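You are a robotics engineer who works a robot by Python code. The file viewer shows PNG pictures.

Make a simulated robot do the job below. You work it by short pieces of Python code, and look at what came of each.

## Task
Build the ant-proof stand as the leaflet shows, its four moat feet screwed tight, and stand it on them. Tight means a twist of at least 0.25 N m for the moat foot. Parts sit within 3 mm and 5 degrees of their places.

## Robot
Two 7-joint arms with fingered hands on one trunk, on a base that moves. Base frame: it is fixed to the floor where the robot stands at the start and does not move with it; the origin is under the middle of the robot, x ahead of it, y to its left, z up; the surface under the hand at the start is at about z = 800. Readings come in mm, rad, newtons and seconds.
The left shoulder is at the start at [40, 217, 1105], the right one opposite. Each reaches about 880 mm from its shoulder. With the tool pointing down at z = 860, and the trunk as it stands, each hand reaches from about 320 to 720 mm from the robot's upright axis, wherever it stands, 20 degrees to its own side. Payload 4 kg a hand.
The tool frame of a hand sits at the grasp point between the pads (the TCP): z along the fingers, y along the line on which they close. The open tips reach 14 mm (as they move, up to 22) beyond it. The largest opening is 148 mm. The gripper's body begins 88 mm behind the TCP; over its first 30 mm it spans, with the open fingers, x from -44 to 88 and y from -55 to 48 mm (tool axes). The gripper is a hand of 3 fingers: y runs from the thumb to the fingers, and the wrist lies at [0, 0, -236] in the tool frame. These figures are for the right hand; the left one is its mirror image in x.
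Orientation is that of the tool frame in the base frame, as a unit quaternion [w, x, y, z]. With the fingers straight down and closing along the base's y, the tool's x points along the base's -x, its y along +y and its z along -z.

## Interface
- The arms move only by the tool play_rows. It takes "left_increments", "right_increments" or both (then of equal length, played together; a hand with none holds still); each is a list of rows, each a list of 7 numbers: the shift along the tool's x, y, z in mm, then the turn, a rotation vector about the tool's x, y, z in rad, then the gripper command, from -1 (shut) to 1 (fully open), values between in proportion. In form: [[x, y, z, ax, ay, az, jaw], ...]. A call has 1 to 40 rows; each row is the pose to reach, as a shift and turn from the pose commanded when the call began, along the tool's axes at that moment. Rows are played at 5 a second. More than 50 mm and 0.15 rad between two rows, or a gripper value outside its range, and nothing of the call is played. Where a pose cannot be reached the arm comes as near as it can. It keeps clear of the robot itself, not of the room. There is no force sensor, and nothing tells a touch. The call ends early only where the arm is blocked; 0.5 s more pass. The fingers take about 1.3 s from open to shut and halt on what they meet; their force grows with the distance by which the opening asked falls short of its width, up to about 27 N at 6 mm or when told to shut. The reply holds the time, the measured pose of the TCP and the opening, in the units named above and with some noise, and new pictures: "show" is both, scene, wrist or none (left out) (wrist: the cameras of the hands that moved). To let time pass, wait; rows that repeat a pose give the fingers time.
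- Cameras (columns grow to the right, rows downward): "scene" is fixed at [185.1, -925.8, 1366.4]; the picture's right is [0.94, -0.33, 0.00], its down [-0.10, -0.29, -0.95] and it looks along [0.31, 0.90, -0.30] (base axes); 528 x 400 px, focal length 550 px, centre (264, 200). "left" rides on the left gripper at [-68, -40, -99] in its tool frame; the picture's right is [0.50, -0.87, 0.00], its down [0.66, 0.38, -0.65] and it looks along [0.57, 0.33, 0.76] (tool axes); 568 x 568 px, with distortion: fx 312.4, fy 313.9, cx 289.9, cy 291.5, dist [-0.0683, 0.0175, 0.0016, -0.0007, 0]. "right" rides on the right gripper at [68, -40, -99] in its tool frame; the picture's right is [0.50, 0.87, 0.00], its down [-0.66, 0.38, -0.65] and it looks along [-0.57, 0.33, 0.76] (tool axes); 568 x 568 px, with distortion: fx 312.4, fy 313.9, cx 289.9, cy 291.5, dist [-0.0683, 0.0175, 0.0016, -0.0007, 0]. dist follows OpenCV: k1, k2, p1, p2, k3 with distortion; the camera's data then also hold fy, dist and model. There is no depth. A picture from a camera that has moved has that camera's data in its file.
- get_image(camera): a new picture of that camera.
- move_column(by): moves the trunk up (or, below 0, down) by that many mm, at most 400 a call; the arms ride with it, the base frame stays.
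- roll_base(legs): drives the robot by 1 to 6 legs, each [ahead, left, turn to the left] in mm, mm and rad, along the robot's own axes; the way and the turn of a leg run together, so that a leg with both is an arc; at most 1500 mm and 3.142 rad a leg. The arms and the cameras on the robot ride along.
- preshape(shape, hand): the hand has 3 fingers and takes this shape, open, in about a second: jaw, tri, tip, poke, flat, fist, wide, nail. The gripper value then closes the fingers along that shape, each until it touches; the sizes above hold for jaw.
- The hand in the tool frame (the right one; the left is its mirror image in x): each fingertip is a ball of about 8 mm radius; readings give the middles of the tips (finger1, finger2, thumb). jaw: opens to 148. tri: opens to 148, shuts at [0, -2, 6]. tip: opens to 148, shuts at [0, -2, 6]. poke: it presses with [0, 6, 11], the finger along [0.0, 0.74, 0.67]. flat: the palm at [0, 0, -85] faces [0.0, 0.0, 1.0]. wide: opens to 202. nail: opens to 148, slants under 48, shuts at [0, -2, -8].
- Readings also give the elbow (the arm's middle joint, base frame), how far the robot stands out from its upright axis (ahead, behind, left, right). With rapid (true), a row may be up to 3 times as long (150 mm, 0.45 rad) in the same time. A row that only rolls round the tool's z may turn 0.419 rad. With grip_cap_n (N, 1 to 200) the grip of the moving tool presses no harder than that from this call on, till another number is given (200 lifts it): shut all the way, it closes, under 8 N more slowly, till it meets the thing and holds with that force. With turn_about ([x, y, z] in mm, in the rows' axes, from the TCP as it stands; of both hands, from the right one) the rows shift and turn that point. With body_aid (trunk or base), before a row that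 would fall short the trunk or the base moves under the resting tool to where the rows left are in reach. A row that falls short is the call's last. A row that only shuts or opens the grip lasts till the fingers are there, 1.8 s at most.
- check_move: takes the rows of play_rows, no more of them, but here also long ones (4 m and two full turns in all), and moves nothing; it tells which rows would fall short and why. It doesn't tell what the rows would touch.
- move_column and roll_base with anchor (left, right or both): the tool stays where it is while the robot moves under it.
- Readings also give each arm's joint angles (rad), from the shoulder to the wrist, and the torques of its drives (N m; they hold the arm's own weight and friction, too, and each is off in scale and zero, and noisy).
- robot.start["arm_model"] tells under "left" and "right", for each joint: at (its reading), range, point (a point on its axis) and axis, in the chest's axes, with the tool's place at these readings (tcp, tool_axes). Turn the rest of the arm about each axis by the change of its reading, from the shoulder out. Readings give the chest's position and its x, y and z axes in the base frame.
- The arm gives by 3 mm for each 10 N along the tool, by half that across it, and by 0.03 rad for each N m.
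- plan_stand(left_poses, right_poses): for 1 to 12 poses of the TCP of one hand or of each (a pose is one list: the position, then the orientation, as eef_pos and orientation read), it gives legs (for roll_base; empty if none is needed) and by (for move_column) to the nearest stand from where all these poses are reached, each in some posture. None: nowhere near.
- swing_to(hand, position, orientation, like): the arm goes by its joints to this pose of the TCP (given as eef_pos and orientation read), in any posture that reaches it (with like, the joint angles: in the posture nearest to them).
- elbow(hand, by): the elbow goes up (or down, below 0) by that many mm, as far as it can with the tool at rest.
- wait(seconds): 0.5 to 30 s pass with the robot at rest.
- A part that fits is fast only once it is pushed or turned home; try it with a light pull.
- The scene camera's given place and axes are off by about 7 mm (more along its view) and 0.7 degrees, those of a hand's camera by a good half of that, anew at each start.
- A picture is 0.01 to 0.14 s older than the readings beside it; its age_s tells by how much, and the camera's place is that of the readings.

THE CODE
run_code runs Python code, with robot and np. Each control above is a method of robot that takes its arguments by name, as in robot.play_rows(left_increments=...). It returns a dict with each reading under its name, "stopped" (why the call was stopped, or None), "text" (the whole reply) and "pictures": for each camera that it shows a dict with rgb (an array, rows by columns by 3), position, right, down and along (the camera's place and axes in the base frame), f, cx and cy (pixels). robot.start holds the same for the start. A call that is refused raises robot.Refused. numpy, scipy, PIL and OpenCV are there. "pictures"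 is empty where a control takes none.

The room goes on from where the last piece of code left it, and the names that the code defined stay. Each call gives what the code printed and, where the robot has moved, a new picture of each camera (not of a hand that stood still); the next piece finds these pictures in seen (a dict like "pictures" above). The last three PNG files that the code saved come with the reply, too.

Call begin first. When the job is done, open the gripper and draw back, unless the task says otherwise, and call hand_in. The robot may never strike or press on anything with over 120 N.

Request:
begin()

```text
The code runs in /workdir/runs/start0.
t: 0.0
left_eef_pos: [131.7, 490.4, 1042.8]
left_orientation: [-0.001, -0.001, 1.0, -0.001]
left_gripper_width: 148.1
left_shape: jaw
left_fingertips: [[-71.8, 40.8, 6.6], [70.7, 40.6, 6.5], [0.1, -82.1, 5.1]]
left_joint angles: [1.703, 0.41, 0.901, 2.276, 0.049, 2.524, 0.883]
left_joint torques: [9.89, -2.07, -4.13, -2.83, 0.06, -0.02, 0.14]
left_elbow: [362.0, 384.2, 1167.2]
right_eef_pos: [450.9, 47.5, 1166.7]
right_orientation: [-0.001, 0.001, 1.0, 0.0]
right_gripper_width: 147.9
right_shape: jaw
right_fingertips: [[70.4, 41.0, 6.2], [-70.8, 40.9, 6.5], [0.7, -82.2, 6.5]]
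right_joint angles: [2.236, 0.03, -1.62, 1.189, -1.73, 2.229, 1.991]
right_joint torques: [16.04, 3.2, 4.44, -3.73, -0.16, -0.02, -0.06]
right_elbow: [328.8, -197.4, 1332.2]
trunk travel left (down, up): [-275.0, 231.0]
robot x, y, heading: [2.7, 0.4, -0.001]
stands out: [533.0, 276.0, 551.0, 276.0]
chest position: [5.5, 3.5, 1102.2]
chest axes: [[1.0, 0.0, -0.0039], [0.0, 1.0, -0.0018], [0.0039, 0.0018, 1.0]]
at 0 s; pictures: scene, right, left
```

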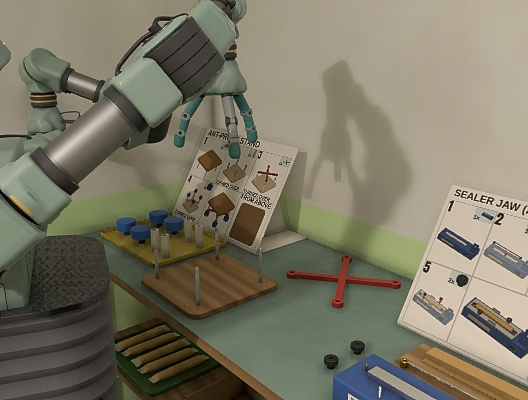

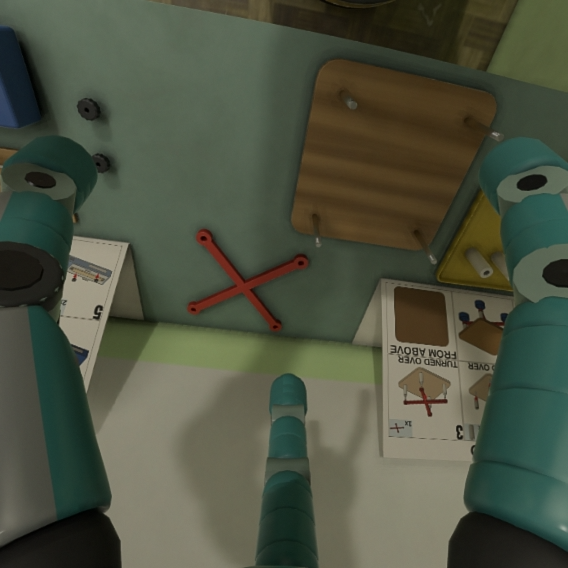

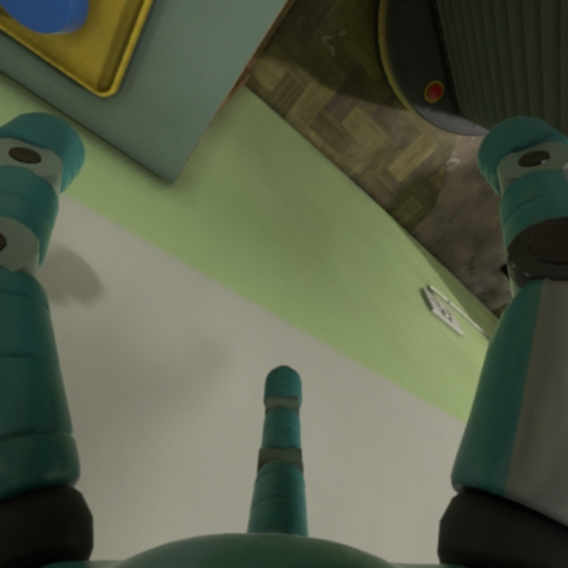

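```python
from PIL import Image
import cv2, json
s=robot.start
print(s.keys())
for k,v in s['pictures'].items():
    print(k,{a:(b if a!='rgb' else b.shape) for a,b in v.items()})
print(json.dumps(s['arm_model'],default=str))
def save(img,name,scale=1,crop=None):
    if crop: img=img[crop[1]:crop[3],crop[0]:crop[2]]
    img=cv2.resize(np.ascontiguousarray(img),None,fx=scale,fy=scale,interpolation=cv2.INTER_CUBIC)
    Image.fromarray(img).save(name)
save(s['pictures']['scene']['rgb'],'a.png',4,(90,110,330,330))
save(s['pictures']['right']['rgb'][::-1,::-1],'b.png',2)
```

```text
dict_keys(['stopped', 'text', 't', 'left_eef_pos', 'left_orientation', 'left_gripper_width', 'left_shape', 'left_fingertips', 'left_joint angles', 'left_joint torques', 'left_elbow', 'right_eef_pos', 'right_orientation', 'right_gripper_width', 'right_shape', 'right_fingertips', 'right_joint angles', 'right_joint torques', 'right_elbow', 'trunk travel left (down, up)', 'robot x, y, heading', 'stands out', 'chest position', 'chest axes', 'pictures', 'arm_model'])
scene {'position': array([ 185.1, -925.8, 1366.4]), 'right': array([ 0.9443, -0.3291,  0.    ]), 'down': array([-0.0998, -0.2865, -0.9529]), 'along': array([ 0.3136,  0.8998, -0.3034]), 'f': 549.5, 'cx': 264.0, 'cy': 200.0, 'age_s': 0.053, 'rgb': (400, 528, 3)}
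right {'position': array([ 382.6,    8.9, 1265.3]), 'right': array([-4.980e-01,  8.672e-01,  8.000e-04]), 'down': array([0.6578, 0.3772, 0.652 ]), 'along': array([ 0.565 ,  0.3252, -0.7582]), 'f': 312.4, 'cx': 289.9, 'cy': 291.5, 'fy': 313.9, 'dist': array([-0.0683,  0.0175,  0.0016, -0.0007,  0.    ]), 'model': 'radial', 'age_s': 0.019, 'rgb': (568, 568, 3)}
left {'position': array([ 200. ,  450.6, 1141.7]), 'right': array([-0.5008, -0.8655,  0.0014]), 'down': array([-0.6539,  0.3794,  0.6545]), 'along': array([-0.5671,  0.3269, -0.756 ]), 'f': 312.4, 'cx': 289.9, 'cy': 291.5, 'fy': 313.9, 'dist': array([-0.0683,  0.0175,  0.0016, -0.0007,  0.    ]), 'model': 'radial', 'age_s': 0.048, 'rgb': (568, 568, 3)}
{"left": {"at": [1.70396, 0.41068, 0.90076, 2.27504, 0.04922, 2.52357, 0.88383], "range": [[-1.15192, 2.96706], [-0.40143, 2.56563], [-2.56563, 2.56563], [0.03491, 2.51327], [-2.86234, 2.86234], [-2.86234, 2.86234], [-3.00197, 3.00197]], "point": [[35.7, 144.5, 1.2], [35.7, 214.6, 1.3], [135.2, 258.3, 15.2], [355.5, 381.9, 64.6], [289.6, 430.7, 110.3], [121.7, 485.2, 177.4], [122.1, 485.3, 122.4]], "axis": [[0.0, -1.0, -0.0018], [-0.1367, -0.0017, 0.9906], [-0.9083, -0.399, -0.126], [0.1384, -0.5708, 0.8094], [0.889, -0.2886, -0.3555], [0.5458, -0.6707, 0.5023], [-0.0069, -0.0025, 1.0]], "slides": [false, false, false, false, false, false, false], "tcp": [123.3, 485.8, -58.2], "tool_axes": [[-1.0, 0.0, -0.0069], [-0.0001, 1.0, 0.0025], [0.0069, 0.0025, -1.0]]}, "right": {"at": [2.23664, 0.02915, -1.62054, 1.18892, -1.72962, 2.22809, 1.9909], "range": [[-1.15192, 2.96706], [-0.40143, 2.56563], [-2.56563, 2.56563], [0.03491, 2.51327], [-2.86234, 2.86234], [-2.86234, 2.86234], [-3.00197, 3.00197]], "point": [[35.7, -148.4, 0.7], [35.7, -218.5, 0.6], [121.5, -221.8, 68.6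], [323.5, -199.6, 226.6], [375.1, -130.2, 263.1], [439.7, 42.6, 303.4], [440.0, 42.9, 248.4]], "axis": [[0.0, -1.0, -0.0018], [0.6208, 0.0014, -0.784], [0.7837, -0.0303, 0.6205], [-0.6189, 0.0483, 0.784], [0.3418, 0.9152, 0.2135], [-0.3489, 0.7932, -0.499], [0.0056, 0.0039, -1.0]], "slides": [false, false, false, false, false, false, false], "tcp": [441.0, 43.6, 67.8], "tool_axes": [[-1.0, 0.002, -0.0056], [0.0019, 1.0, 0.0039], [0.0056, 0.0039, -1.0]]}}
at 0 s; pictures: a.png, b.png
```

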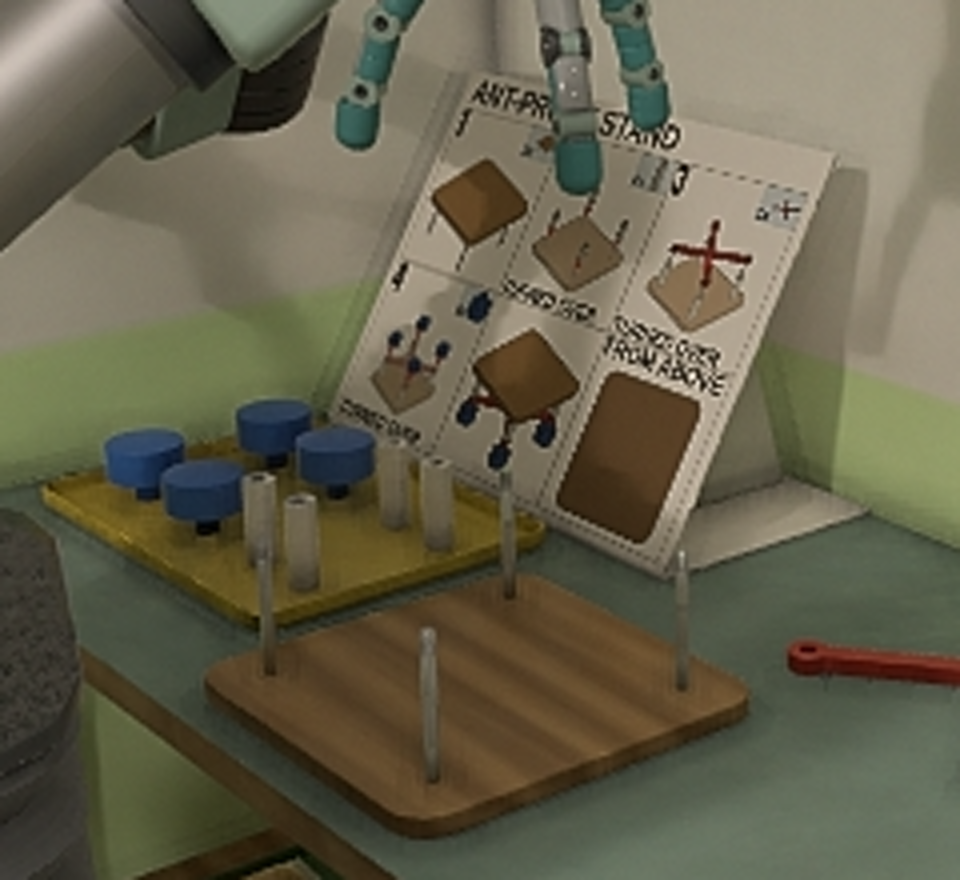

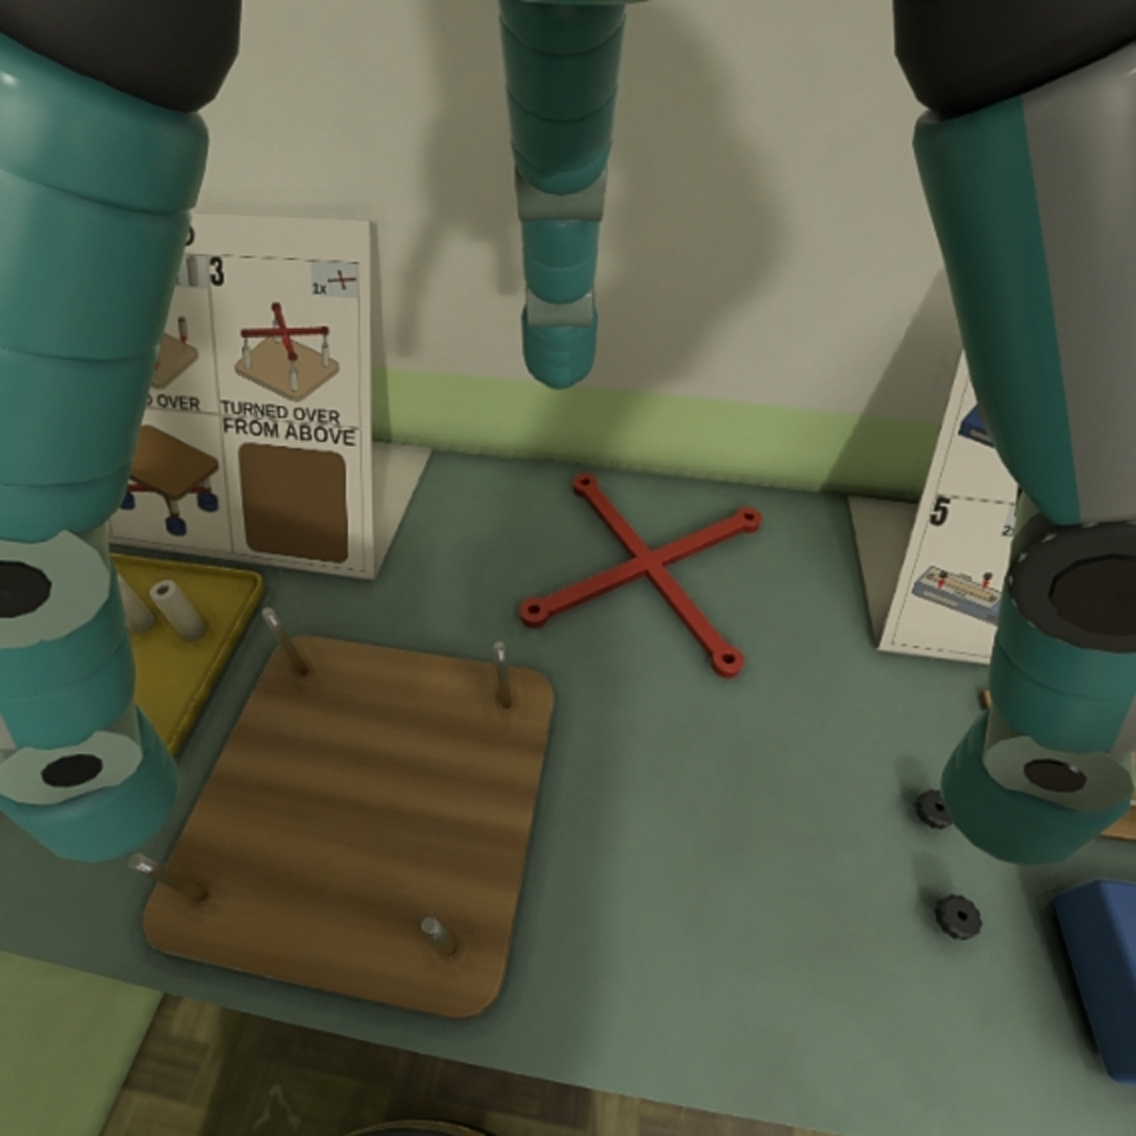

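```python
from scipy.spatial.transform import Rotation as Rot
np.set_printoptions(precision=2,suppress=True,linewidth=160)
def q2R(q): return Rot.from_quat([q[1],q[2],q[3],q[0]]).as_matrix()
def R2q(R):
    q=Rot.from_matrix(R).as_quat(); return [float(q[3]),float(q[0]),float(q[1]),float(q[2])]
def Kd(p):
    K=np.array([[p['f'],0,p['cx']],[0,p.get('fy',p['f']),p['cy']],[0,0,1.]])
    return K,np.array(p.get('dist',np.zeros(5)),float)
def camR(p):
    M=np.array([p['right'],p['down'],p['along']]).T
    u,_,vt=np.linalg.svd(M); return u@vt
def ray(p,uv):
    K,d=Kd(p)
    n=cv2.undistortPointsIter(np.array([[uv]],float),K,d,None,None,(3,50,1e-9))[0,0]
    v=camR(p)@np.array([n[0],n[1],1.]); return np.array(p['position'],float),v/np.linalg.norm(v)
def onz(p,uv,z):
    o,v=ray(p,uv); return o+v*(z-o[2])/v[2]
def proj(p,X):
    K,d=Kd(p); X=np.atleast_2d(np.array(X,float))
    Xc=(X-p['position'])@camR(p)
    return cv2.projectPoints(Xc,np.zeros(3),np.zeros(3),K,d)[0][:,0]
def tri(obs):
    A=np.zeros((3,3));b=np.zeros(3)
    for p,uv in obs:
        o,v=ray(p,uv);M=np.eye(3)-np.outer(v,v);A+=M;b+=M@o
    X=np.linalg.solve(A,b)
    return X,[float(np.round(np.linalg.norm(proj(p,X)[0]-uv),1)) for p,uv in obs]
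S0=s['pictures']['scene'];R0=s['pictures']['right'];L0=s['pictures']['left']
def fr(u,v): return (567.5-(u+.5)/2, 567.5-(v+.5)/2)
def fs(u,v): return (90+(u+.5)/4-.5,110+(v+.5)/4-.5)
for n,a,b in [('tip1',(430,925),(428,630)),('tip2',(500,648),(683,552)),('tip3',(268,612),(505,472)),('base1',(447,945),(432,780)),('base2',(505,703),(683,688)),('base3',(303,672),(510,597)),('base4',(200,893),(270,675))]:
    print(n,tri([(R0,fr(*a)),(S0,fs(*b))]))
for n,a in [('x1',(533,610)),('x2',(584,483)),('x3',(748,517)),('x4',(728,659)),('leafletR',(373,577)),('edge',(0,952)),('edge',(880,1130)),('wall',(440,452)),('wall',(850,495)),('tray',(262,575)),('knob',(958,917)),('leaf2',(880,650))]:
    print(n,onz(R0,fr(*a),800))
print(tri([(R0,fr(370,222)),(S0,fs(835,150))]))
print(tri([(R0,fr(373,577)),(S0,fs(668,577))]))
```

```text
tip1 (array([398.5 ,  97.58, 891.47]), [3.6, 1.7])
tip2 (array([559.55, 158.35, 891.13]), [4.0, 2.4])
tip3 (array([501.08, 329.96, 884.44]), [4.0, 2.3])
base1 (array([398.78, 102.04, 802.91]), [3.4, 1.9])
base2 (array([560.52, 161.41, 804.86]), [3.4, 2.4])
base3 (array([500.52, 328.05, 799.94]), [2.9, 1.8])
base4 (array([337.23, 268.96, 796.97]), [2.1, 1.0])
x1 [658.91 190.79 800.  ]
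x2 [829.68 229.45 800.  ]
x3 [869.63  57.94 800.  ]
x4 [698.09  18.44 800.  ]
leafletR [615.2  343.07 800.  ]
edge [244.22 353.31 800.  ]
edge [ 447.01 -165.84  800.  ]
wall [793.44 396.39 800.  ]
wall [957.16 -28.46 800.  ]
tray [562.54 438.89 800.  ]
knob [ 583.37 -188.65  800.  ]
leaf2 [772.69 -96.42 800.  ]
(array([ 737.83,  377.86, 1068.24]), [4.9, 2.7])
(array([614.05, 349.33, 790.44]), [2.8, 2.0])
at 0 s; pictures: none, as the robot has not moved
```

```python
print(onz(L0,(172,182),795),onz(L0,(245,85),795),onz(L0,(0,75),795))
CMD={h:[np.array(s[h+'_eef_pos'],float),q2R(s[h+'_orientation'])] for h in('left','right')}
JAW={'left':1.0,'right':1.0}
LAST=[s]
def meas(h,r=None):
    r=r or LAST[0]; return np.array(r[h+'_eef_pos'],float),q2R(r[h+'_orientation'])
def sync(h=None):
    for k in ([h] if h else ['left','right']): CMD[k]=list(meas(k))
def Rz(a): return Rot.from_rotvec([0,0,a]).as_matrix()
def Rx(a): return Rot.from_rotvec([a,0,0]).as_matrix()
def Ry(a): return Rot.from_rotvec([0,a,0]).as_matrix()
RD=np.diag([-1.,1,-1])
def down(yaw_deg): return Rz(np.radians(yaw_deg))@RD
def rel(h,p,R,j):
    p0,R0_=CMD[h]
    return [float(x) for x in R0_.T@(np.array(p,float)-p0)]+[float(x) for x in Rot.from_matrix(R0_.T@R).as_rotvec()]+[float(j)]
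def interp(p0,R0_,p1,R1,step=30,astep=0.12,n=None):
    rv=Rot.from_matrix(R0_.T@R1).as_rotvec()
    if n is None: n=max(1,int(np.ceil(np.linalg.norm(np.array(p1)-p0)/step)),int(np.ceil(np.linalg.norm(rv)/astep)))
    return [(p0+(np.array(p1,float)-p0)*i/n,R0_@Rot.from_rotvec(rv*i/n).as_matrix()) for i in range(1,n+1)]
def status(h,r=None):
    r=r or LAST[0]; p,R=meas(h,r)
    e=Rot.from_matrix(R@CMD[h][1].T).as_rotvec()
    print(h,'t',r['t'],'pos',p,'err',p-CMD[h][0],'rerr(deg)',np.degrees(e),'w',r[h+'_gripper_width'],'q',np.array(r[h+'_joint angles']),'stop',r['stopped'])
def play(h,poses,show=None,quiet=False,**kw):
    # poses: list of (p,R[,jaw])
    r=None
    for i in range(0,len(poses),40):
        ch=poses[i:i+40]
        rows=[]
        for c in ch:
            if len(c)>2: JAW[h]=c[2]
            rows.append(rel(h,c[0],c[1],JAW[h]))
        a={h+'_increments':rows}; a.update(kw)
        if show and i+40>=len(poses): a['show']=show
        r=robot.play_rows(**a); LAST[0]=r
        CMD[h]=[np.array(ch[-1][0],float),ch[-1][1]]
        if r['stopped']:
            print('STOPPED',r['stopped']); status(h); sync(h); return r
    if not quiet: status(h)
    return r
def go(h,p=None,R=None,step=30,astep=0.12,jaw=None,**kw):
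    p0,R0_=CMD[h]
    if p is None:p=p0
    if R is None:R=R0_
    ps=interp(p0,R0_,p,R,step,astep)
    if jaw is not None: ps=[(a,b,jaw) for a,b in ps]
    return play(h,ps,**kw)
def chk(h,poses):
    r=robot.check_move(**{h+'_increments':[rel(h,c[0],c[1],JAW[h]) for c in poses]})
    print(r['text'])
    return r
def snap(c):
    r=robot.get_image(camera=c); return r['pictures'][c]
chk('right',[([400,300,1130],down(0))])
```

```text
[150.2  634.37 795.  ] [185.98 507.49 795.  ] [315.3  702.95 795.  ]
right hand would fall short: row 1 (row 1: the arm would meet the robot's body; short by 128.0 mm and 0.0 rad; no clear posture reaches the last pose from here; it does with the base 71.0 mm ahead and 71.0 to the left and the trunk moved by 150.0; with body_aid the robot looks for a place from which the rows are in reach)
right fingertips at the last pose, as now bent (base frame): [[327.0, 340.0, 1126.0], [469.0, 340.0, 1126.0], [398.0, 217.0, 1126.0]]
at 0 s; pictures: scene
```

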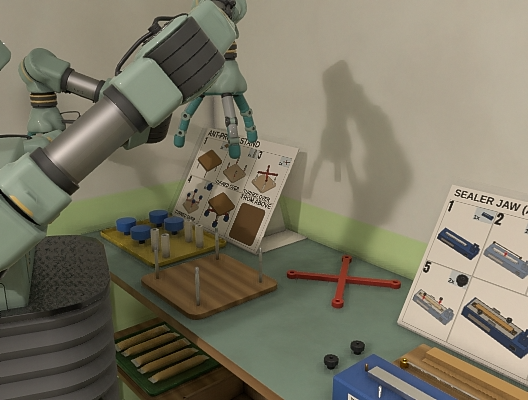

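```python
TH=np.radians(21.3)
def T2B(u,v,z): return Rz(TH)@np.array([u,v,z],float)
def B2T(p): return (Rz(-TH)@np.array(p,float).T).T
for uv in [(245,85),(330,165),(420,250),(500,335)]: print(B2T(onz(L0,uv,0)))
for uv in [(172,182),(0,75),(245,75),(290,0),(103,95)]: print(B2T(onz(L0,uv,795)))
save(L0['rgb'][::-1,::-1],'a.png',2)
for y in (0,-30,-60,-90):
    print(y); chk('left',[([330,420,1100],down(y))])
```

```text
[375.08 538.49   0.  ]
[ -5.41 556.46   0.  ]
[-565.31  573.71    0.  ]
[-1406.56   625.08     0.  ]
[370.37 536.48 795.  ]
[549.11 540.4  795.  ]
[362.22 398.41 795.  ]
[363.03 329.7  795.  ]
[463.74 497.04 795.  ]
0
every row is in reach
left fingertips at the last pose, as now bent (base frame): [[399.0, 458.0, 1096.0], [257.0, 459.0, 1095.0], [328.0, 335.0, 1095.0]]
-30
every row is in reach
left fingertips at the last pose, as now bent (base frame): [[410.0, 417.0, 1096.0], [288.0, 489.0, 1095.0], [287.0, 347.0, 1095.0]]
-60
every row is in reach
left fingertips at the last pose, as now bent (base frame): [[399.0, 376.0, 1095.0], [329.0, 499.0, 1096.0], [257.0, 377.0, 1095.0]]
-90
every row is in reach
left fingertips at the last pose, as now bent (base frame): [[369.0, 346.0, 1095.0], [370.0, 488.0, 1096.0], [246.0, 418.0, 1095.0]]
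at 0 s; pictures: scene, a.png
```

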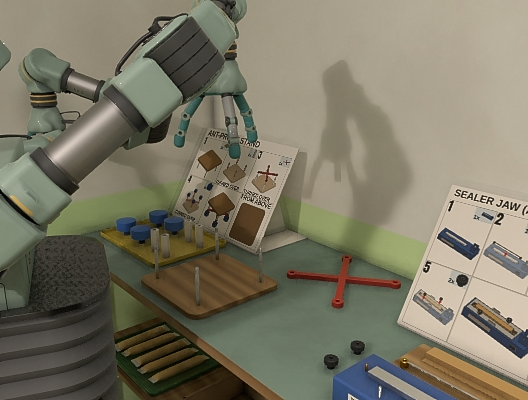

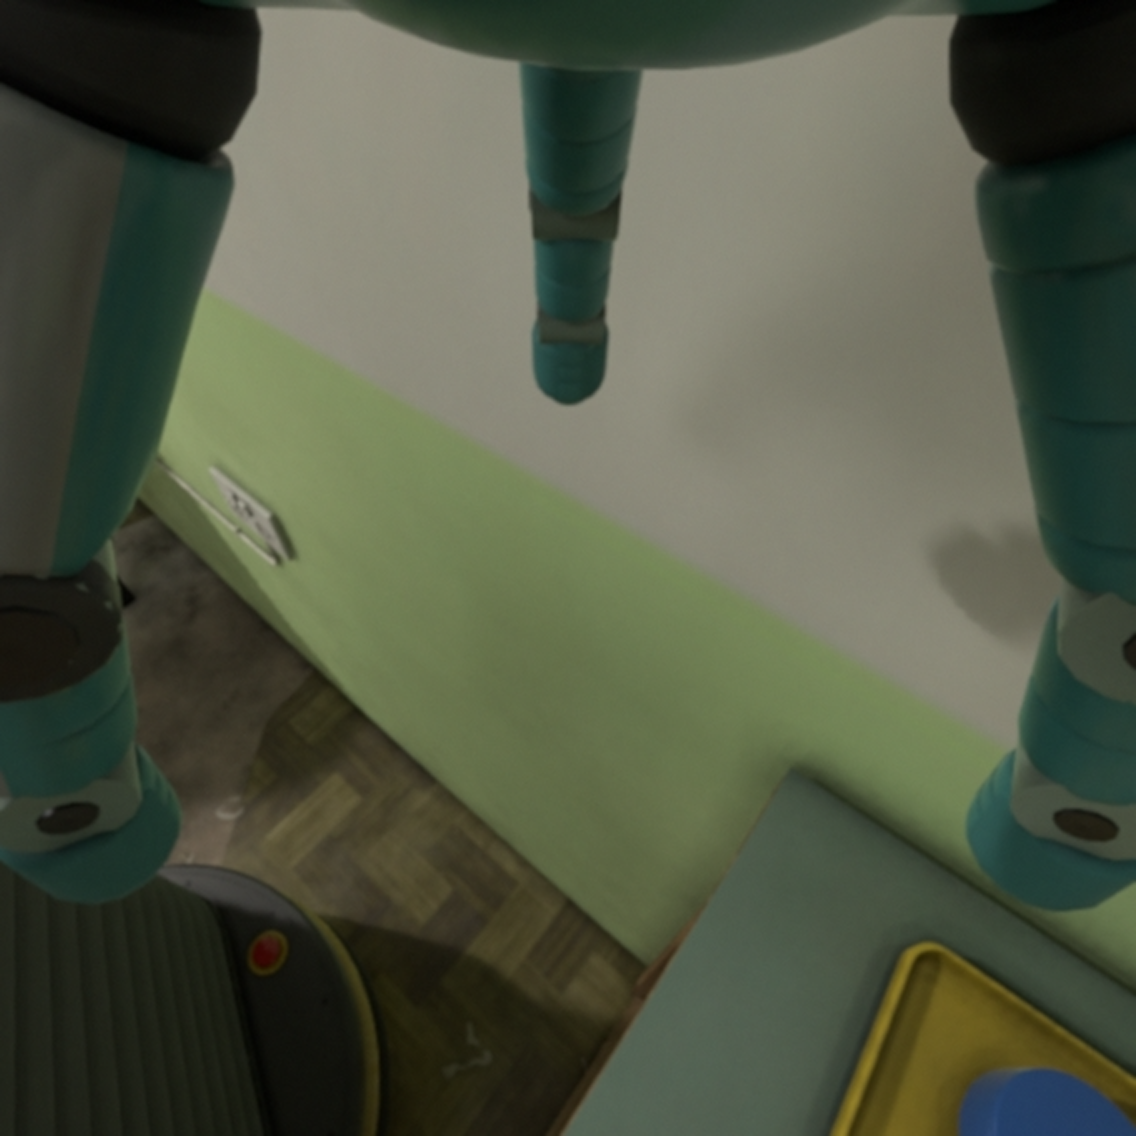

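```python
def dT(yaw): return down(yaw+np.degrees(TH))
r=chk('left',[(T2B(420,300,1090),down(-60)),(T2B(500,260,1090),dT(-150))])
if 'every row' in r['text']:
    go('left',T2B(420,300,1090),down(-60))
    print(B2T(LAST[0]['left_elbow']))
    go('left',T2B(500,260,1090),dT(-150))
    print(B2T(LAST[0]['left_elbow']))
    L1=snap('left'); save(L1['rgb'][::-1,::-1],'a.png',2)
```

```text
every row is in reach
left fingertips at the last pose, as now bent (base frame): [[357.0, 340.0, 1085.0], [446.0, 451.0, 1086.0], [306.0, 473.0, 1085.0]]
left t 3.2 pos [ 280.7  429.4 1092.1] err [-1.63 -2.67  2.1 ] rerr(deg) [ 0.41  0.03 -0.26] w 148.1 q [ 1.85 -0.13  1.02  2.07  0.07  2.46  0.59] stop None
[ 427.94   41.05 1222.7 ]
left t 5.8 pos [ 369.2  420.1 1091.5] err [-2.2  -3.77  1.5 ] rerr(deg) [-0.1   0.21 -0.01] w 148.1 q [ 1.98 -0.26  1.32  1.83  0.28  2.24 -0.02] stop None
[ 395.57    5.37 1255.8 ]
at 6 s; pictures: scene, left, a.png
```

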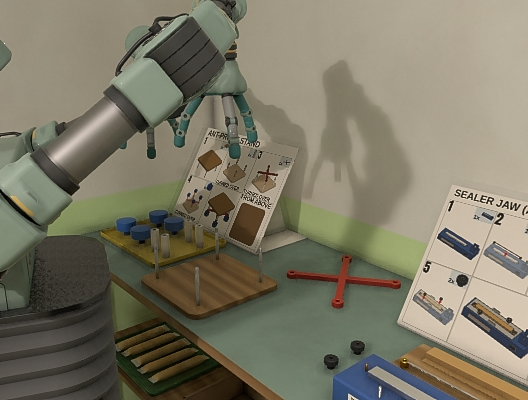

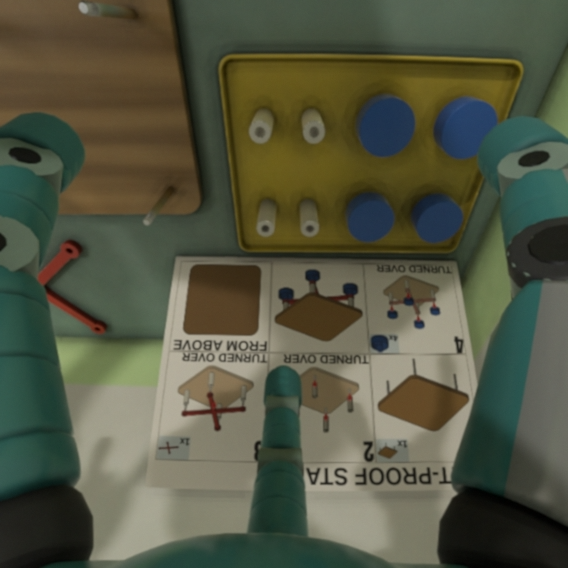

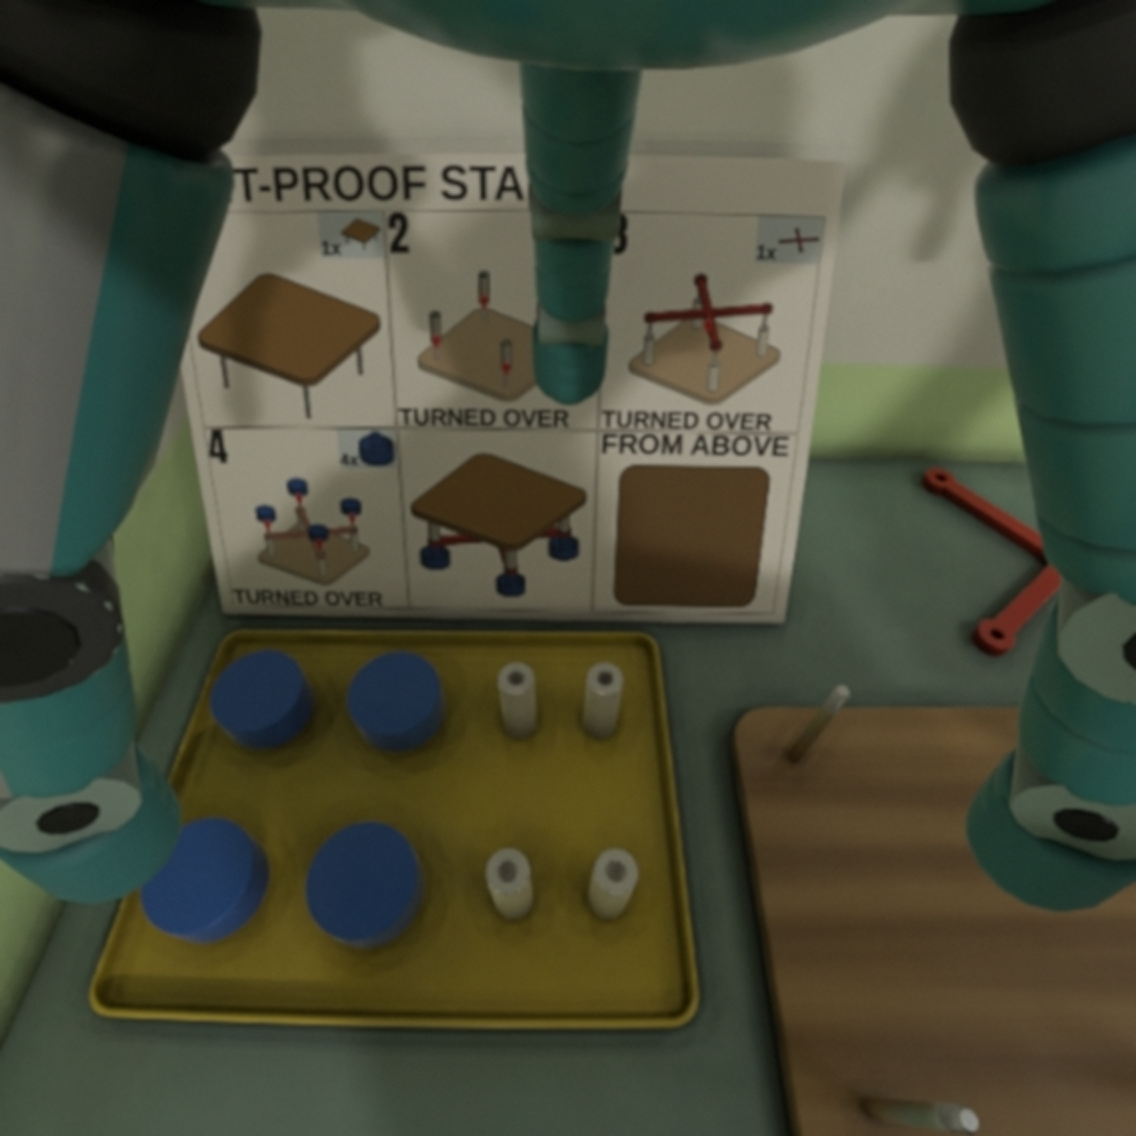

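```python
print(robot.wait(seconds=0.5)['text'])
Rl=Rot.from_rotvec(np.radians(-15)*T2B(0,1,0)).as_matrix()@dT(-150)
r=chk('left',[(T2B(590,270,1020),Rl)])
if 'every row' in r['text']:
    go('left',T2B(590,270,1020),Rl)
    print(B2T(LAST[0]['left_elbow']))
    L2=snap('left'); save(L2['rgb'][::-1,::-1],'a.png',2)
```

```text
t: 6.3
left_eef_pos: [369.2, 420.2, 1091.5]
left_orientation: [-0.001, 0.902, 0.433, -0.001]
left_gripper_width: 148.1
left_shape: jaw
left_fingertips: [[-71.8, 40.8, 6.6], [70.7, 40.6, 6.5], [0.1, -82.1, 5.1]]
left_joint angles: [1.983, -0.262, 1.319, 1.834, 0.279, 2.243, -0.017]
left_joint torques: [13.94, -1.65, -5.06, -2.44, 0.04, -0.01, 0.1]
left_elbow: [366.6, 148.7, 1255.8]
right_eef_pos: [450.8, 47.0, 1166.6]
right_orientation: [-0.002, 0.001, 1.0, 0.0]
right_gripper_width: 147.9
right_shape: jaw
right_fingertips: [[70.4, 41.0, 6.2], [-70.8, 40.9, 6.5], [0.7, -82.2, 6.5]]
right_joint angles: [2.238, 0.026, -1.621, 1.189, -1.73, 2.231, 1.991]
right_joint torques: [16.04, 3.55, 4.42, -3.7, -0.15, -0.02, -0.08]
right_elbow: [327.6, -193.4, 1330.4]
trunk travel left (down, up): [-275.0, 231.0]
robot x, y, heading: [2.7, 0.4, -0.001]
stands out: [533.0, 276.0, 484.0, 276.0]
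chest position: [5.2, 0.6, 1104.0]
chest axes: [[1.0, 0.0, -0.0045], [0.0, 1.0, -0.0009], [0.0045, 0.0009, 1.0]]
every row is in reach
left fingertips at the last pose, as now bent (base frame): [[440.0, 383.0, 1005.0], [525.0, 492.0, 1037.0], [389.0, 516.0, 1005.0]]
left t 7.7 pos [ 449.7  463.4 1022.4] err [-1.92 -2.47  2.4 ] rerr(deg) [-0.01  0.01 -0.03] w 148.1 q [ 1.71 -0.19  1.25  1.86  0.78  2.25  0.  ] stop None
[ 434.63   17.73 1165.1 ]
at 8 s; pictures: scene, left, a.png
```

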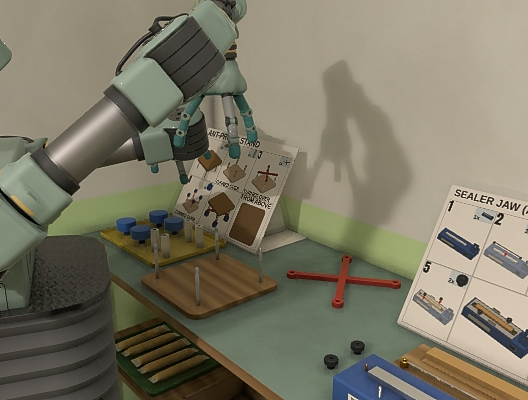

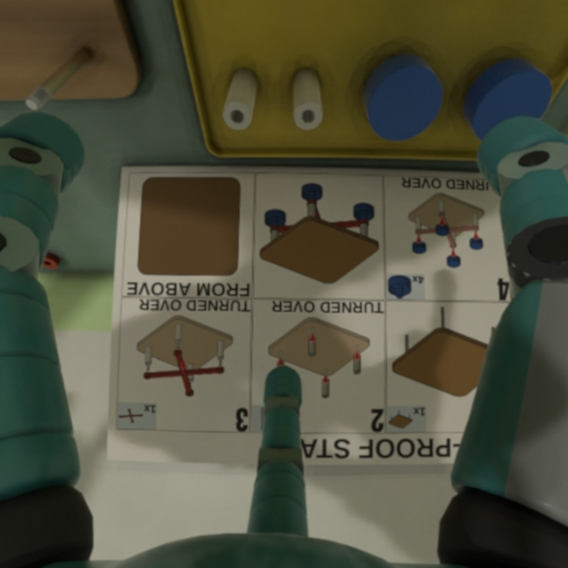

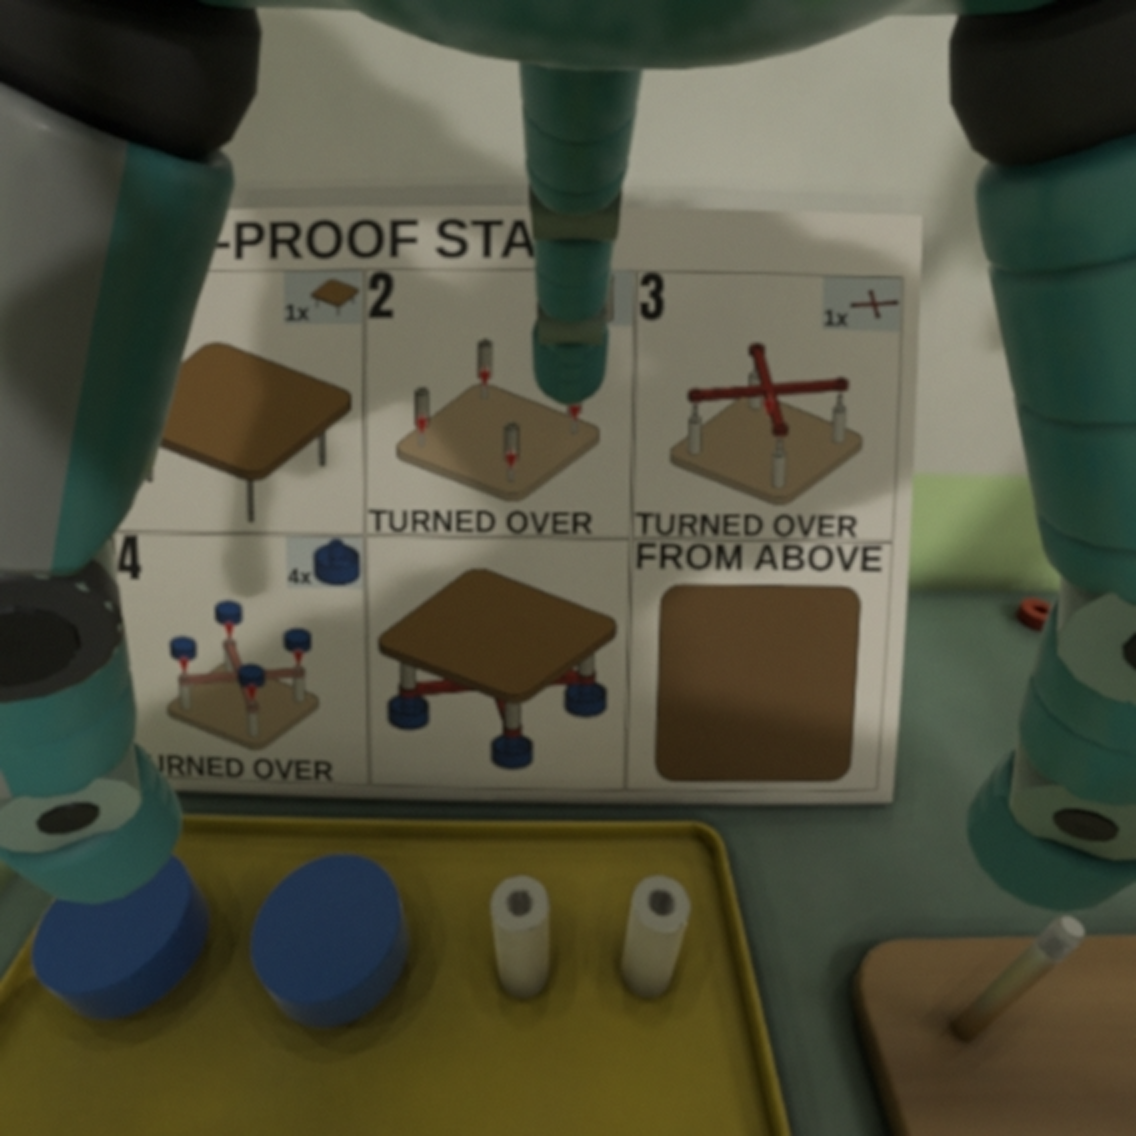

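```python
go('right',[450,-200,1150],down(0))
go('left',T2B(520,250,1100),dT(-150))
r=chk('left',[([440,230,1100],down(-150))])
if 'every row' in r['text']:
    go('left',[440,230,1100],down(-150))
    print(LAST[0]['text'])
```

```text
right t 11.0 pos [ 447.5 -201.  1151.4] err [-2.5 -1.   1.4] rerr(deg) [ 0.    0.23 -0.11] w 147.9 q [ 2.31  0.64 -1.77  1.61 -1.78  2.26  1.75] stop None
left t 13.2 pos [ 391.1  418.7 1100.7] err [-2.57 -3.11  0.7 ] rerr(deg) [-0.05 -0.15  0.04] w 148.1 q [ 1.99 -0.26  1.33  1.75  0.27  2.29  0.03] stop None
left hand would fall short: row 1 (row 1: the arm would meet the robot's body; short by 52.0 mm and 0.087 rad; another posture of the arm reaches the last pose; with body_aid the robot looks for a place from which the rows are in reach)
left fingertips at the last pose, as now bent (base frame): [[397.0, 156.0, 1095.0], [520.0, 227.0, 1095.0], [397.0, 298.0, 1095.0]]
at 13 s; pictures: scene, right, left
```

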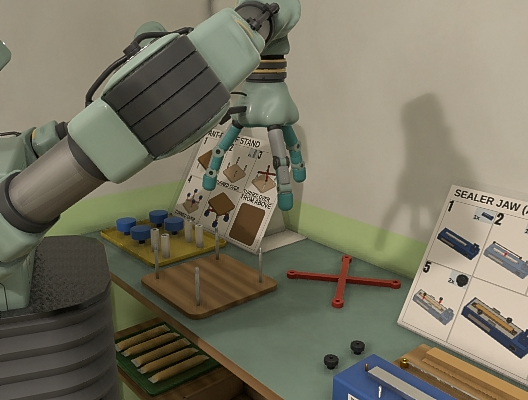

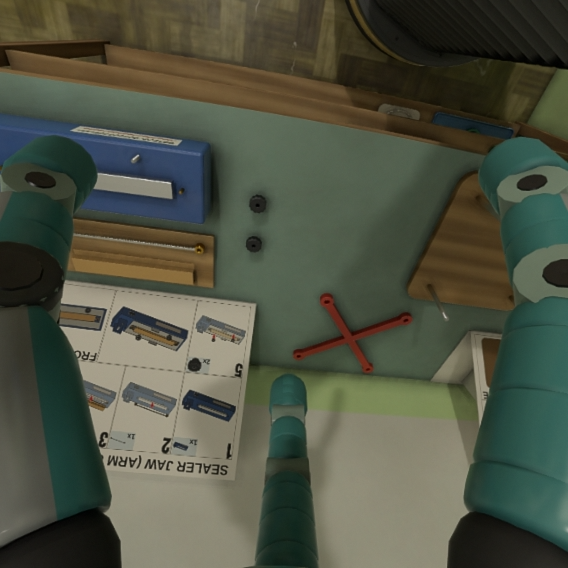

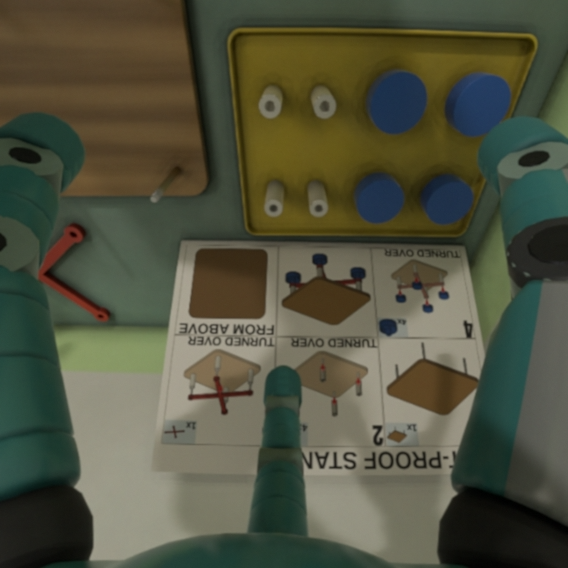

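```python
AM=s['arm_model']
def fk(h,q,r=None,allp=False):
    r=r or LAST[0]
    m=AM[h]; R=np.eye(3); t=np.zeros(3); pts=[]; axs=[]
    for i in range(7):
        a=np.array(m['axis'][i]);a=a/np.linalg.norm(a);p=np.array(m['point'][i])
        pts.append(R@p+t); axs.append(R@a)
        Ri=Rot.from_rotvec(a*(q[i]-m['at'][i])).as_matrix()
        t=R@(p-Ri@p)+t; R=R@Ri
    C=np.array(r['chest axes']).T; c=np.array(r['chest position'])
    P=C@(R@np.array(m['tcp'])+t)+c; RR=C@R@np.array(m['tool_axes']).T
    if allp: return P,RR,np.array([C@x+c for x in pts]),np.array([C@x for x in axs])
    return P,RR
for h in('left','right'):
    P,RR,pts,ax=fk(h,LAST[0][h+'_joint angles'],allp=True); print(P,meas(h)[0],pts[3],LAST[0][h+'_elbow'])
r=robot.roll_base(legs=[[0,0,float(TH)]],anchor='left'); LAST[0]=r; print(r['text']); sync()
print(B2T(r['left_elbow']),B2T(r['right_elbow']),B2T(r['right_eef_pos']))
```

```text
[ 386.86  416.48 1104.89] [ 391.1  418.7 1100.7] [ 368.01  149.37 1258.34] [366.2, 152.6, 1256.0]
[ 443.04 -203.19 1154.99] [ 447.3 -199.5 1152.3] [ 275.33 -412.55 1310.49] [274.6, -404.9, 1313.0]
t: 15.2
left_eef_pos: [391.0, 418.8, 1101.0]
left_orientation: [-0.001, 0.902, 0.432, 0.0]
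left_gripper_width: 148.1
left_shape: jaw
left_fingertips: [[-71.8, 40.8, 6.6], [70.7, 40.6, 6.5], [0.1, -82.1, 5.1]]
left_joint angles: [1.969, -0.386, 1.377, 1.641, 0.271, 2.381, 0.066]
left_joint torques: [15.22, -0.76, -5.42, -2.04, 0.11, 0.02, 0.15]
left_elbow: [341.4, 159.0, 1247.9]
right_eef_pos: [472.1, -132.0, 1151.2]
right_orientation: [-0.002, -0.074, 0.997, -0.001]
right_gripper_width: 147.9
right_shape: jaw
right_fingertips: [[70.4, 41.0, 6.2], [-70.8, 40.9, 6.5], [0.7, -82.2, 6.5]]
right_joint angles: [2.309, 0.634, -1.765, 1.609, -1.784, 2.26, 1.745]
right_joint torques: [13.99, -2.85, 5.14, -3.36, -0.14, -0.06, -0.1]
right_elbow: [332.4, -363.3, 1312.6]
trunk travel left (down, up): [-275.0, 231.0]
robot x, y, heading: [1.3, -1.1, 0.154]
stands out: [540.0, 276.0, 428.0, 483.0]
chest position: [5.2, -0.7, 1105.2]
chest axes: [[0.9887, 0.1497, -0.0044], [-0.1497, 0.9887, 0.0007], [0.0044, 0.0, 1.0]]
cut short: leg 1
[ 375.84   24.12 1247.9 ] [ 177.72 -459.23 1312.6 ] [ 391.9  -294.47 1151.2 ]
at 15 s; pictures: scene, right
```

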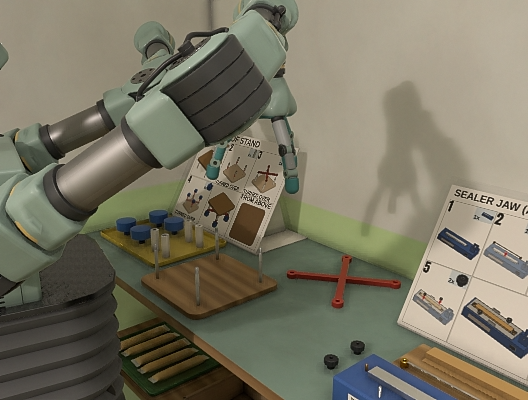

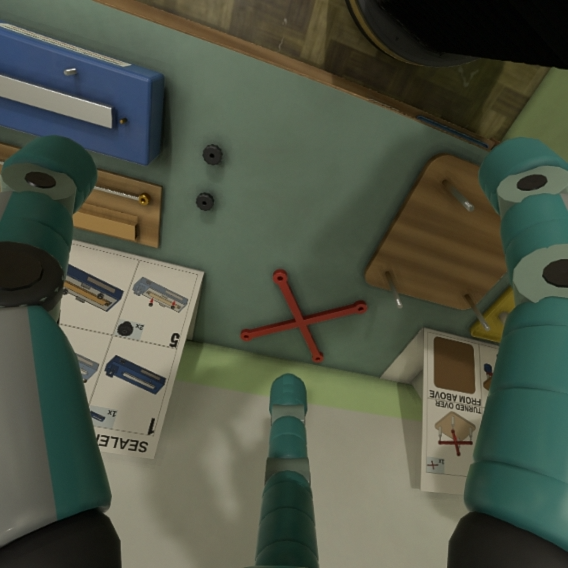

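```python
from scipy.optimize import least_squares
def lim(h):
    a=np.array(AM[h]['range']); return a[:,0],a[:,1]
def ik(h,p,R,q0,w=0.02,fix=None,r=None):
    lo,hi=lim(h); q0=np.clip(np.array(q0,float),lo+1e-3,hi-1e-3)
    def f(q):
        P,RR=fk(h,q,r)
        e=np.r_[(P-p),200*Rot.from_matrix(RR@R.T).as_rotvec(),w*(q-q0)]
        if fix: e=np.r_[e,[200*(q[i]-v) for i,v in fix.items()]]
        return e
    o=least_squares(f,q0,bounds=(lo,hi))
    return o.x,float(np.linalg.norm(o.fun[:6]))
p,R=meas('left'); q=LAST[0]['left_joint angles']
for q2 in np.arange(-0.3,1.1,0.15):
    q,e=ik('left',p,R,q,fix={1:q2})
    print(q,round(e,1),B2T(fk('left',q,allp=True)[2][3]))
```

```text
[ 1.8  -0.32  1.14  1.62 -0.    2.86 -0.4 ] 2.4 [ 401.61   36.83 1199.86]
[ 1.83 -0.28  1.18  1.56 -0.01  2.86 -0.38] 16.0 [ 406.     51.96 1209.49]
[ 1.87 -0.23  1.24  1.49 -0.02  2.86 -0.36] 30.5 [ 409.44   69.09 1221.13]
[ 1.91 -0.17  1.32  1.4  -0.05  2.86 -0.31] 46.5 [ 411.51   89.79 1235.91]
[ 1.99 -0.1   1.46  1.24 -0.11  2.86 -0.2 ] 66.7 [ 410.9   119.82 1257.5 ]
[ 2.66  0.13  2.57  1.51 -0.11  1.51  1.18] 49.5 [ 283.74  219.29 1414.68]
[ 2.67  0.19  2.57  1.5  -0.11  1.53  1.15] 63.7 [ 283.57  239.47 1412.79]
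[ 2.69  0.24  2.57  1.5  -0.11  1.53  1.13] 78.2 [ 280.    260.5  1411.56]
[ 2.73  0.3   2.57  1.53 -0.1   1.49  1.11] 93.8 [ 270.66  284.13 1411.66]
[ 2.81  0.38  2.57  1.62 -0.07  1.38  1.11] 113.2 [ 247.96  316.53 1413.75]
at 15 s; pictures: none, as the robot has not moved
```

```python
rng=np.random.default_rng(0)
def sols(h,p,R,n=40,r=None):
    lo,hi=lim(h); out=[]
    for i in range(n):
        q,e=ik(h,p,R,rng.uniform(lo,hi),w=0.01,r=r)
        if e<1: out.append(q)
    return sorted(out,key=lambda q:(np.sign(q[5]),q[1]))
for q in sols('left',p,R):
    print(q,B2T(fk('left',q,allp=True)[2][3]))
```

```text
[ 1.87 -0.35  1.24  1.62 -0.84 -2.59 -1.16] [ 390.25   27.79 1219.33]
[ 2.34 -0.34  1.96  1.62 -1.73 -1.78 -1.38] [ 321.46   47.73 1343.59]
[ 2.42 -0.3   2.1   1.62 -1.87 -1.67 -1.35] [ 308.48   63.23 1364.55]
[ 2.67 -0.07  2.57  1.62 -2.42 -1.37 -1.08] [ 268.88  148.9  1420.38]
[ 2.32  0.95 -1.93  1.62  2.83 -2.28  0.65] [ 323.12  433.77 1258.73]
[ 2.23  0.97 -1.8   1.62  2.86 -2.38  0.74] [ 330.7   434.9  1244.33]
[ 2.23  0.97 -1.8   1.62  2.86 -2.38  0.74] [ 330.7   434.9  1244.33]
[ 2.23  0.97 -1.8   1.62  2.86 -2.38  0.74] [ 330.7   434.9  1244.33]
[-0.77  2.2   1.12  1.62  2.82 -2.21  0.58] [ 317.77  432.17 1269.07]
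[-0.42  2.44  0.45  1.63  2.86 -1.7   0.07] [ 275.28  387.19 1357.97]
[-0.42  2.44  0.45  1.63  2.86 -1.7   0.07] [ 275.28  387.19 1357.97]
[ 2.04 -0.39  1.5   1.62  0.32  2.23  0.21] [ 366.3    23.24 1265.01]
[ 2.33 -0.34  1.96  1.62  0.31  1.78  0.65] [ 322.28   46.88 1342.22]
[ 1.8  -0.33  1.13  1.62  0.    2.86 -0.4 ] [ 400.75   34.31 1198.33]
[ 1.8  -0.33  1.13  1.62  0.    2.86 -0.4 ] [ 400.75   34.31 1198.33]
[ 2.67  0.77 -2.57  1.62 -1.44  1.8   2.2 ] [ 283.26  401.63 1339.96]
[ 1.96  0.97 -1.38  1.62 -2.59  2.86  1.76] [ 355.43  430.02 1199.17]
[ 1.96  0.97 -1.38  1.62 -2.59  2.86  1.76] [ 355.43  430.02 1199.17]
[-0.61  2.27  0.86  1.62 -1.68  2.01  2.2 ] [ 301.43  422.68 1301.58]
[-0.59  2.28  0.81  1.62 -1.64  1.98  2.2 ] [ 298.7   420.31 1307.2 ]
[-0.55  2.3   0.75  1.62 -1.59  1.93  2.2 ] [ 294.59  416.28 1315.72]
[-0.46  2.39  0.54  1.62 -1.4   1.77  2.19] [ 280.97  397.89 1345.07]
[-0.37  2.57  0.25  1.62 -1.1   1.56  2.11] [ 263.62  355.8  1386.39]
[-0.37  2.57  0.25  1.62 -1.1   1.56  2.11] [ 263.62  355.8  1386.39]
at 15 s; pictures: none, as the robot has not moved
```

```python
q0=np.array(LAST[0]['left_joint angles'])
qt,e=ik('left',T2B(450,200,1120),dT(-150),[2.3,0.8,-1.9,1.7,-1.9,2.3,2.1]); print(qt,e)
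def simpath(h,qa,qb,n=10):
    for t in np.linspace(0,1,n+1):
        q=qa+(qb-qa)*t; P,RR,pts,ax=fk(h,q,allp=True)
        print(round(t,1),'tcp',B2T(P).round(),'elb',B2T(pts[3]).round(),'wr',B2T(pts[5]).round(),'z',B2T(RR[:,2]))
simpath('left',q0,qt)
# self motion with the tool tilted forward
for tilt in (30,60):
    Rt=Rot.from_rotvec(np.radians(-tilt)*T2B(0,1,0)).as_matrix()@dT(-150)
    pw=T2B(430,230,1250); pt=pw+236*Rt[:,2]; print('tilt',tilt,B2T(pt))
    q=q0.copy()
    for q3 in np.arange(1.4,-2.01,-0.3):
        q,e=ik('left',pt,Rt,q,fix={2:q3}); print(q,round(e,1),B2T(fk('left',q,allp=True)[2][3]).round())
```

```text
[ 2.34  0.94 -1.8   1.85 -1.87  2.31  2.4 ] 1.4412188257447692e-06
0.0 tcp [ 512.  246. 1105.] elb [ 374.   21. 1247.] wr [ 510.  246. 1341.] z [ 0.01  0.   -1.  ]
0.1 tcp [ 428.  346. 1195.] elb [ 384.   64. 1272.] wr [ 438.  292. 1424.] z [-0.04  0.23 -0.97]
0.2 tcp [ 314.  389. 1270.] elb [ 388.  106. 1292.] wr [ 357.  305. 1486.] z [-0.18  0.36 -0.92]
0.3 tcp [ 200.  370. 1323.] elb [ 388.  148. 1309.] wr [ 284.  288. 1527.] z [-0.36  0.35 -0.87]
0.4 tcp [ 119.  301. 1350.] elb [ 384.  189. 1320.] wr [ 235.  250. 1548.] z [-0.49  0.22 -0.84]
0.5 tcp [  90.  209. 1353.] elb [ 378.  229. 1326.] wr [ 216.  202. 1552.] z [-0.53  0.03 -0.85]
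0.6 tcp [ 120.  123. 1336.] elb [ 371.  269. 1327.] wr [ 230.  159. 1541.] z [-0.47 -0.15 -0.87]
0.7 tcp [ 195.   70. 1302.] elb [ 362.  310. 1322.] wr [ 272.  131. 1517.] z [-0.32 -0.26 -0.91]
0.8 tcp [ 293.   66. 1254.] elb [ 350.  351. 1310.] wr [ 331.  128. 1478.] z [-0.16 -0.26 -0.95]
0.9 tcp [ 386.  113. 1192.] elb [ 336.  392. 1293.] wr [ 395.  152. 1425.] z [-0.04 -0.16 -0.99]
1.0 tcp [ 450.  200. 1120.] elb [ 319.  431. 1269.] wr [ 450.  200. 1356.] z [ 0. -0. -1.]
tilt 30 [ 548.    230.   1045.62]
[ 1.82 -0.4   1.37  2.04  0.94  2.24 -0.11] 34.2 [ 388.   12. 1199.]
[ 1.59 -0.4   1.07  2.09  0.76  2.63 -0.31] 16.5 [ 398.    7. 1127.]
[ 1.42 -0.4   0.83  2.12  0.61  2.86 -0.39] 9.4 [ 395.    4. 1075.]
[ 1.27 -0.4   0.63  2.15  0.67  2.86 -0.25] 37.8 [ 385.    2. 1027.]
[ 1.12 -0.38  0.42  2.2   0.72  2.86 -0.1 ] 65.5 [372.   6. 980.]
[ 0.96 -0.32  0.21  2.25  0.79  2.86  0.07] 93.3 [358.  25. 931.]
[ 0.81 -0.21  0.01  2.3   0.89  2.86  0.3 ] 121.3 [343.  63. 883.]
[ 1.23  0.94 -0.67  2.21  2.86  2.86  1.87] 39.1 [ 369.  426. 1051.]
[ 1.39  0.95 -0.92  2.23  2.86  2.86  2.  ] 52.0 [ 375.  424. 1084.]
[ 1.56  0.95 -1.18  2.27  2.86  2.86  2.13] 69.1 [ 379.  420. 1115.]
[ 1.72  0.93 -1.43  2.33  2.86  2.86  2.29] 88.0 [ 381.  414. 1147.]
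[ 1.87  0.89 -1.67  2.41  2.86  2.86  2.46] 107.7 [ 382.  404. 1179.]
tilt 60 [ 634.38  230.   1132.  ]
[ 1.83 -0.4   1.37  2.05  1.54  2.1  -0.02] 34.3 [ 387.   12. 1201.]
[ 1.59 -0.4   1.07  2.09  1.54  2.29  0.08] 16.6 [ 398.    7. 1128.]
[ 1.4  -0.35  0.8   2.12  1.52  2.45  0.19] 0.0 [ 404.   20. 1068.]
[ 1.22 -0.14  0.51  2.13  1.4   2.86  0.17] 4.6 [ 420.   86. 1005.]
[1.02 0.25 0.19 2.15 1.92 2.86 0.77] 20.9 [416. 222. 948.]
[ 1.07  0.58 -0.11  2.13  2.3   2.86  1.24] 3.2 [407. 330. 986.]
[ 1.17  0.82 -0.4   2.12  2.86  2.46  1.89] 0.6 [ 385.  399. 1033.]
[ 1.32  0.88 -0.67  2.13  2.86  2.47  2.05] 20.2 [ 384.  409. 1069.]
[ 1.48  0.93 -0.94  2.16  2.86  2.44  2.24] 38.2 [ 381.  417. 1102.]
[ 1.63  0.96 -1.23  2.22  2.86  2.36  2.48] 54.5 [ 374.  425. 1130.]
[ 1.78  1.01 -1.54  2.3   2.86  2.21  2.76] 68.0 [ 360.  438. 1154.]
[ 1.96  1.05 -1.84  2.35  2.86  2.04  3.  ] 76.9 [ 344.  450. 1179.]
at 15 s; pictures: none, as the robot has not moved
```

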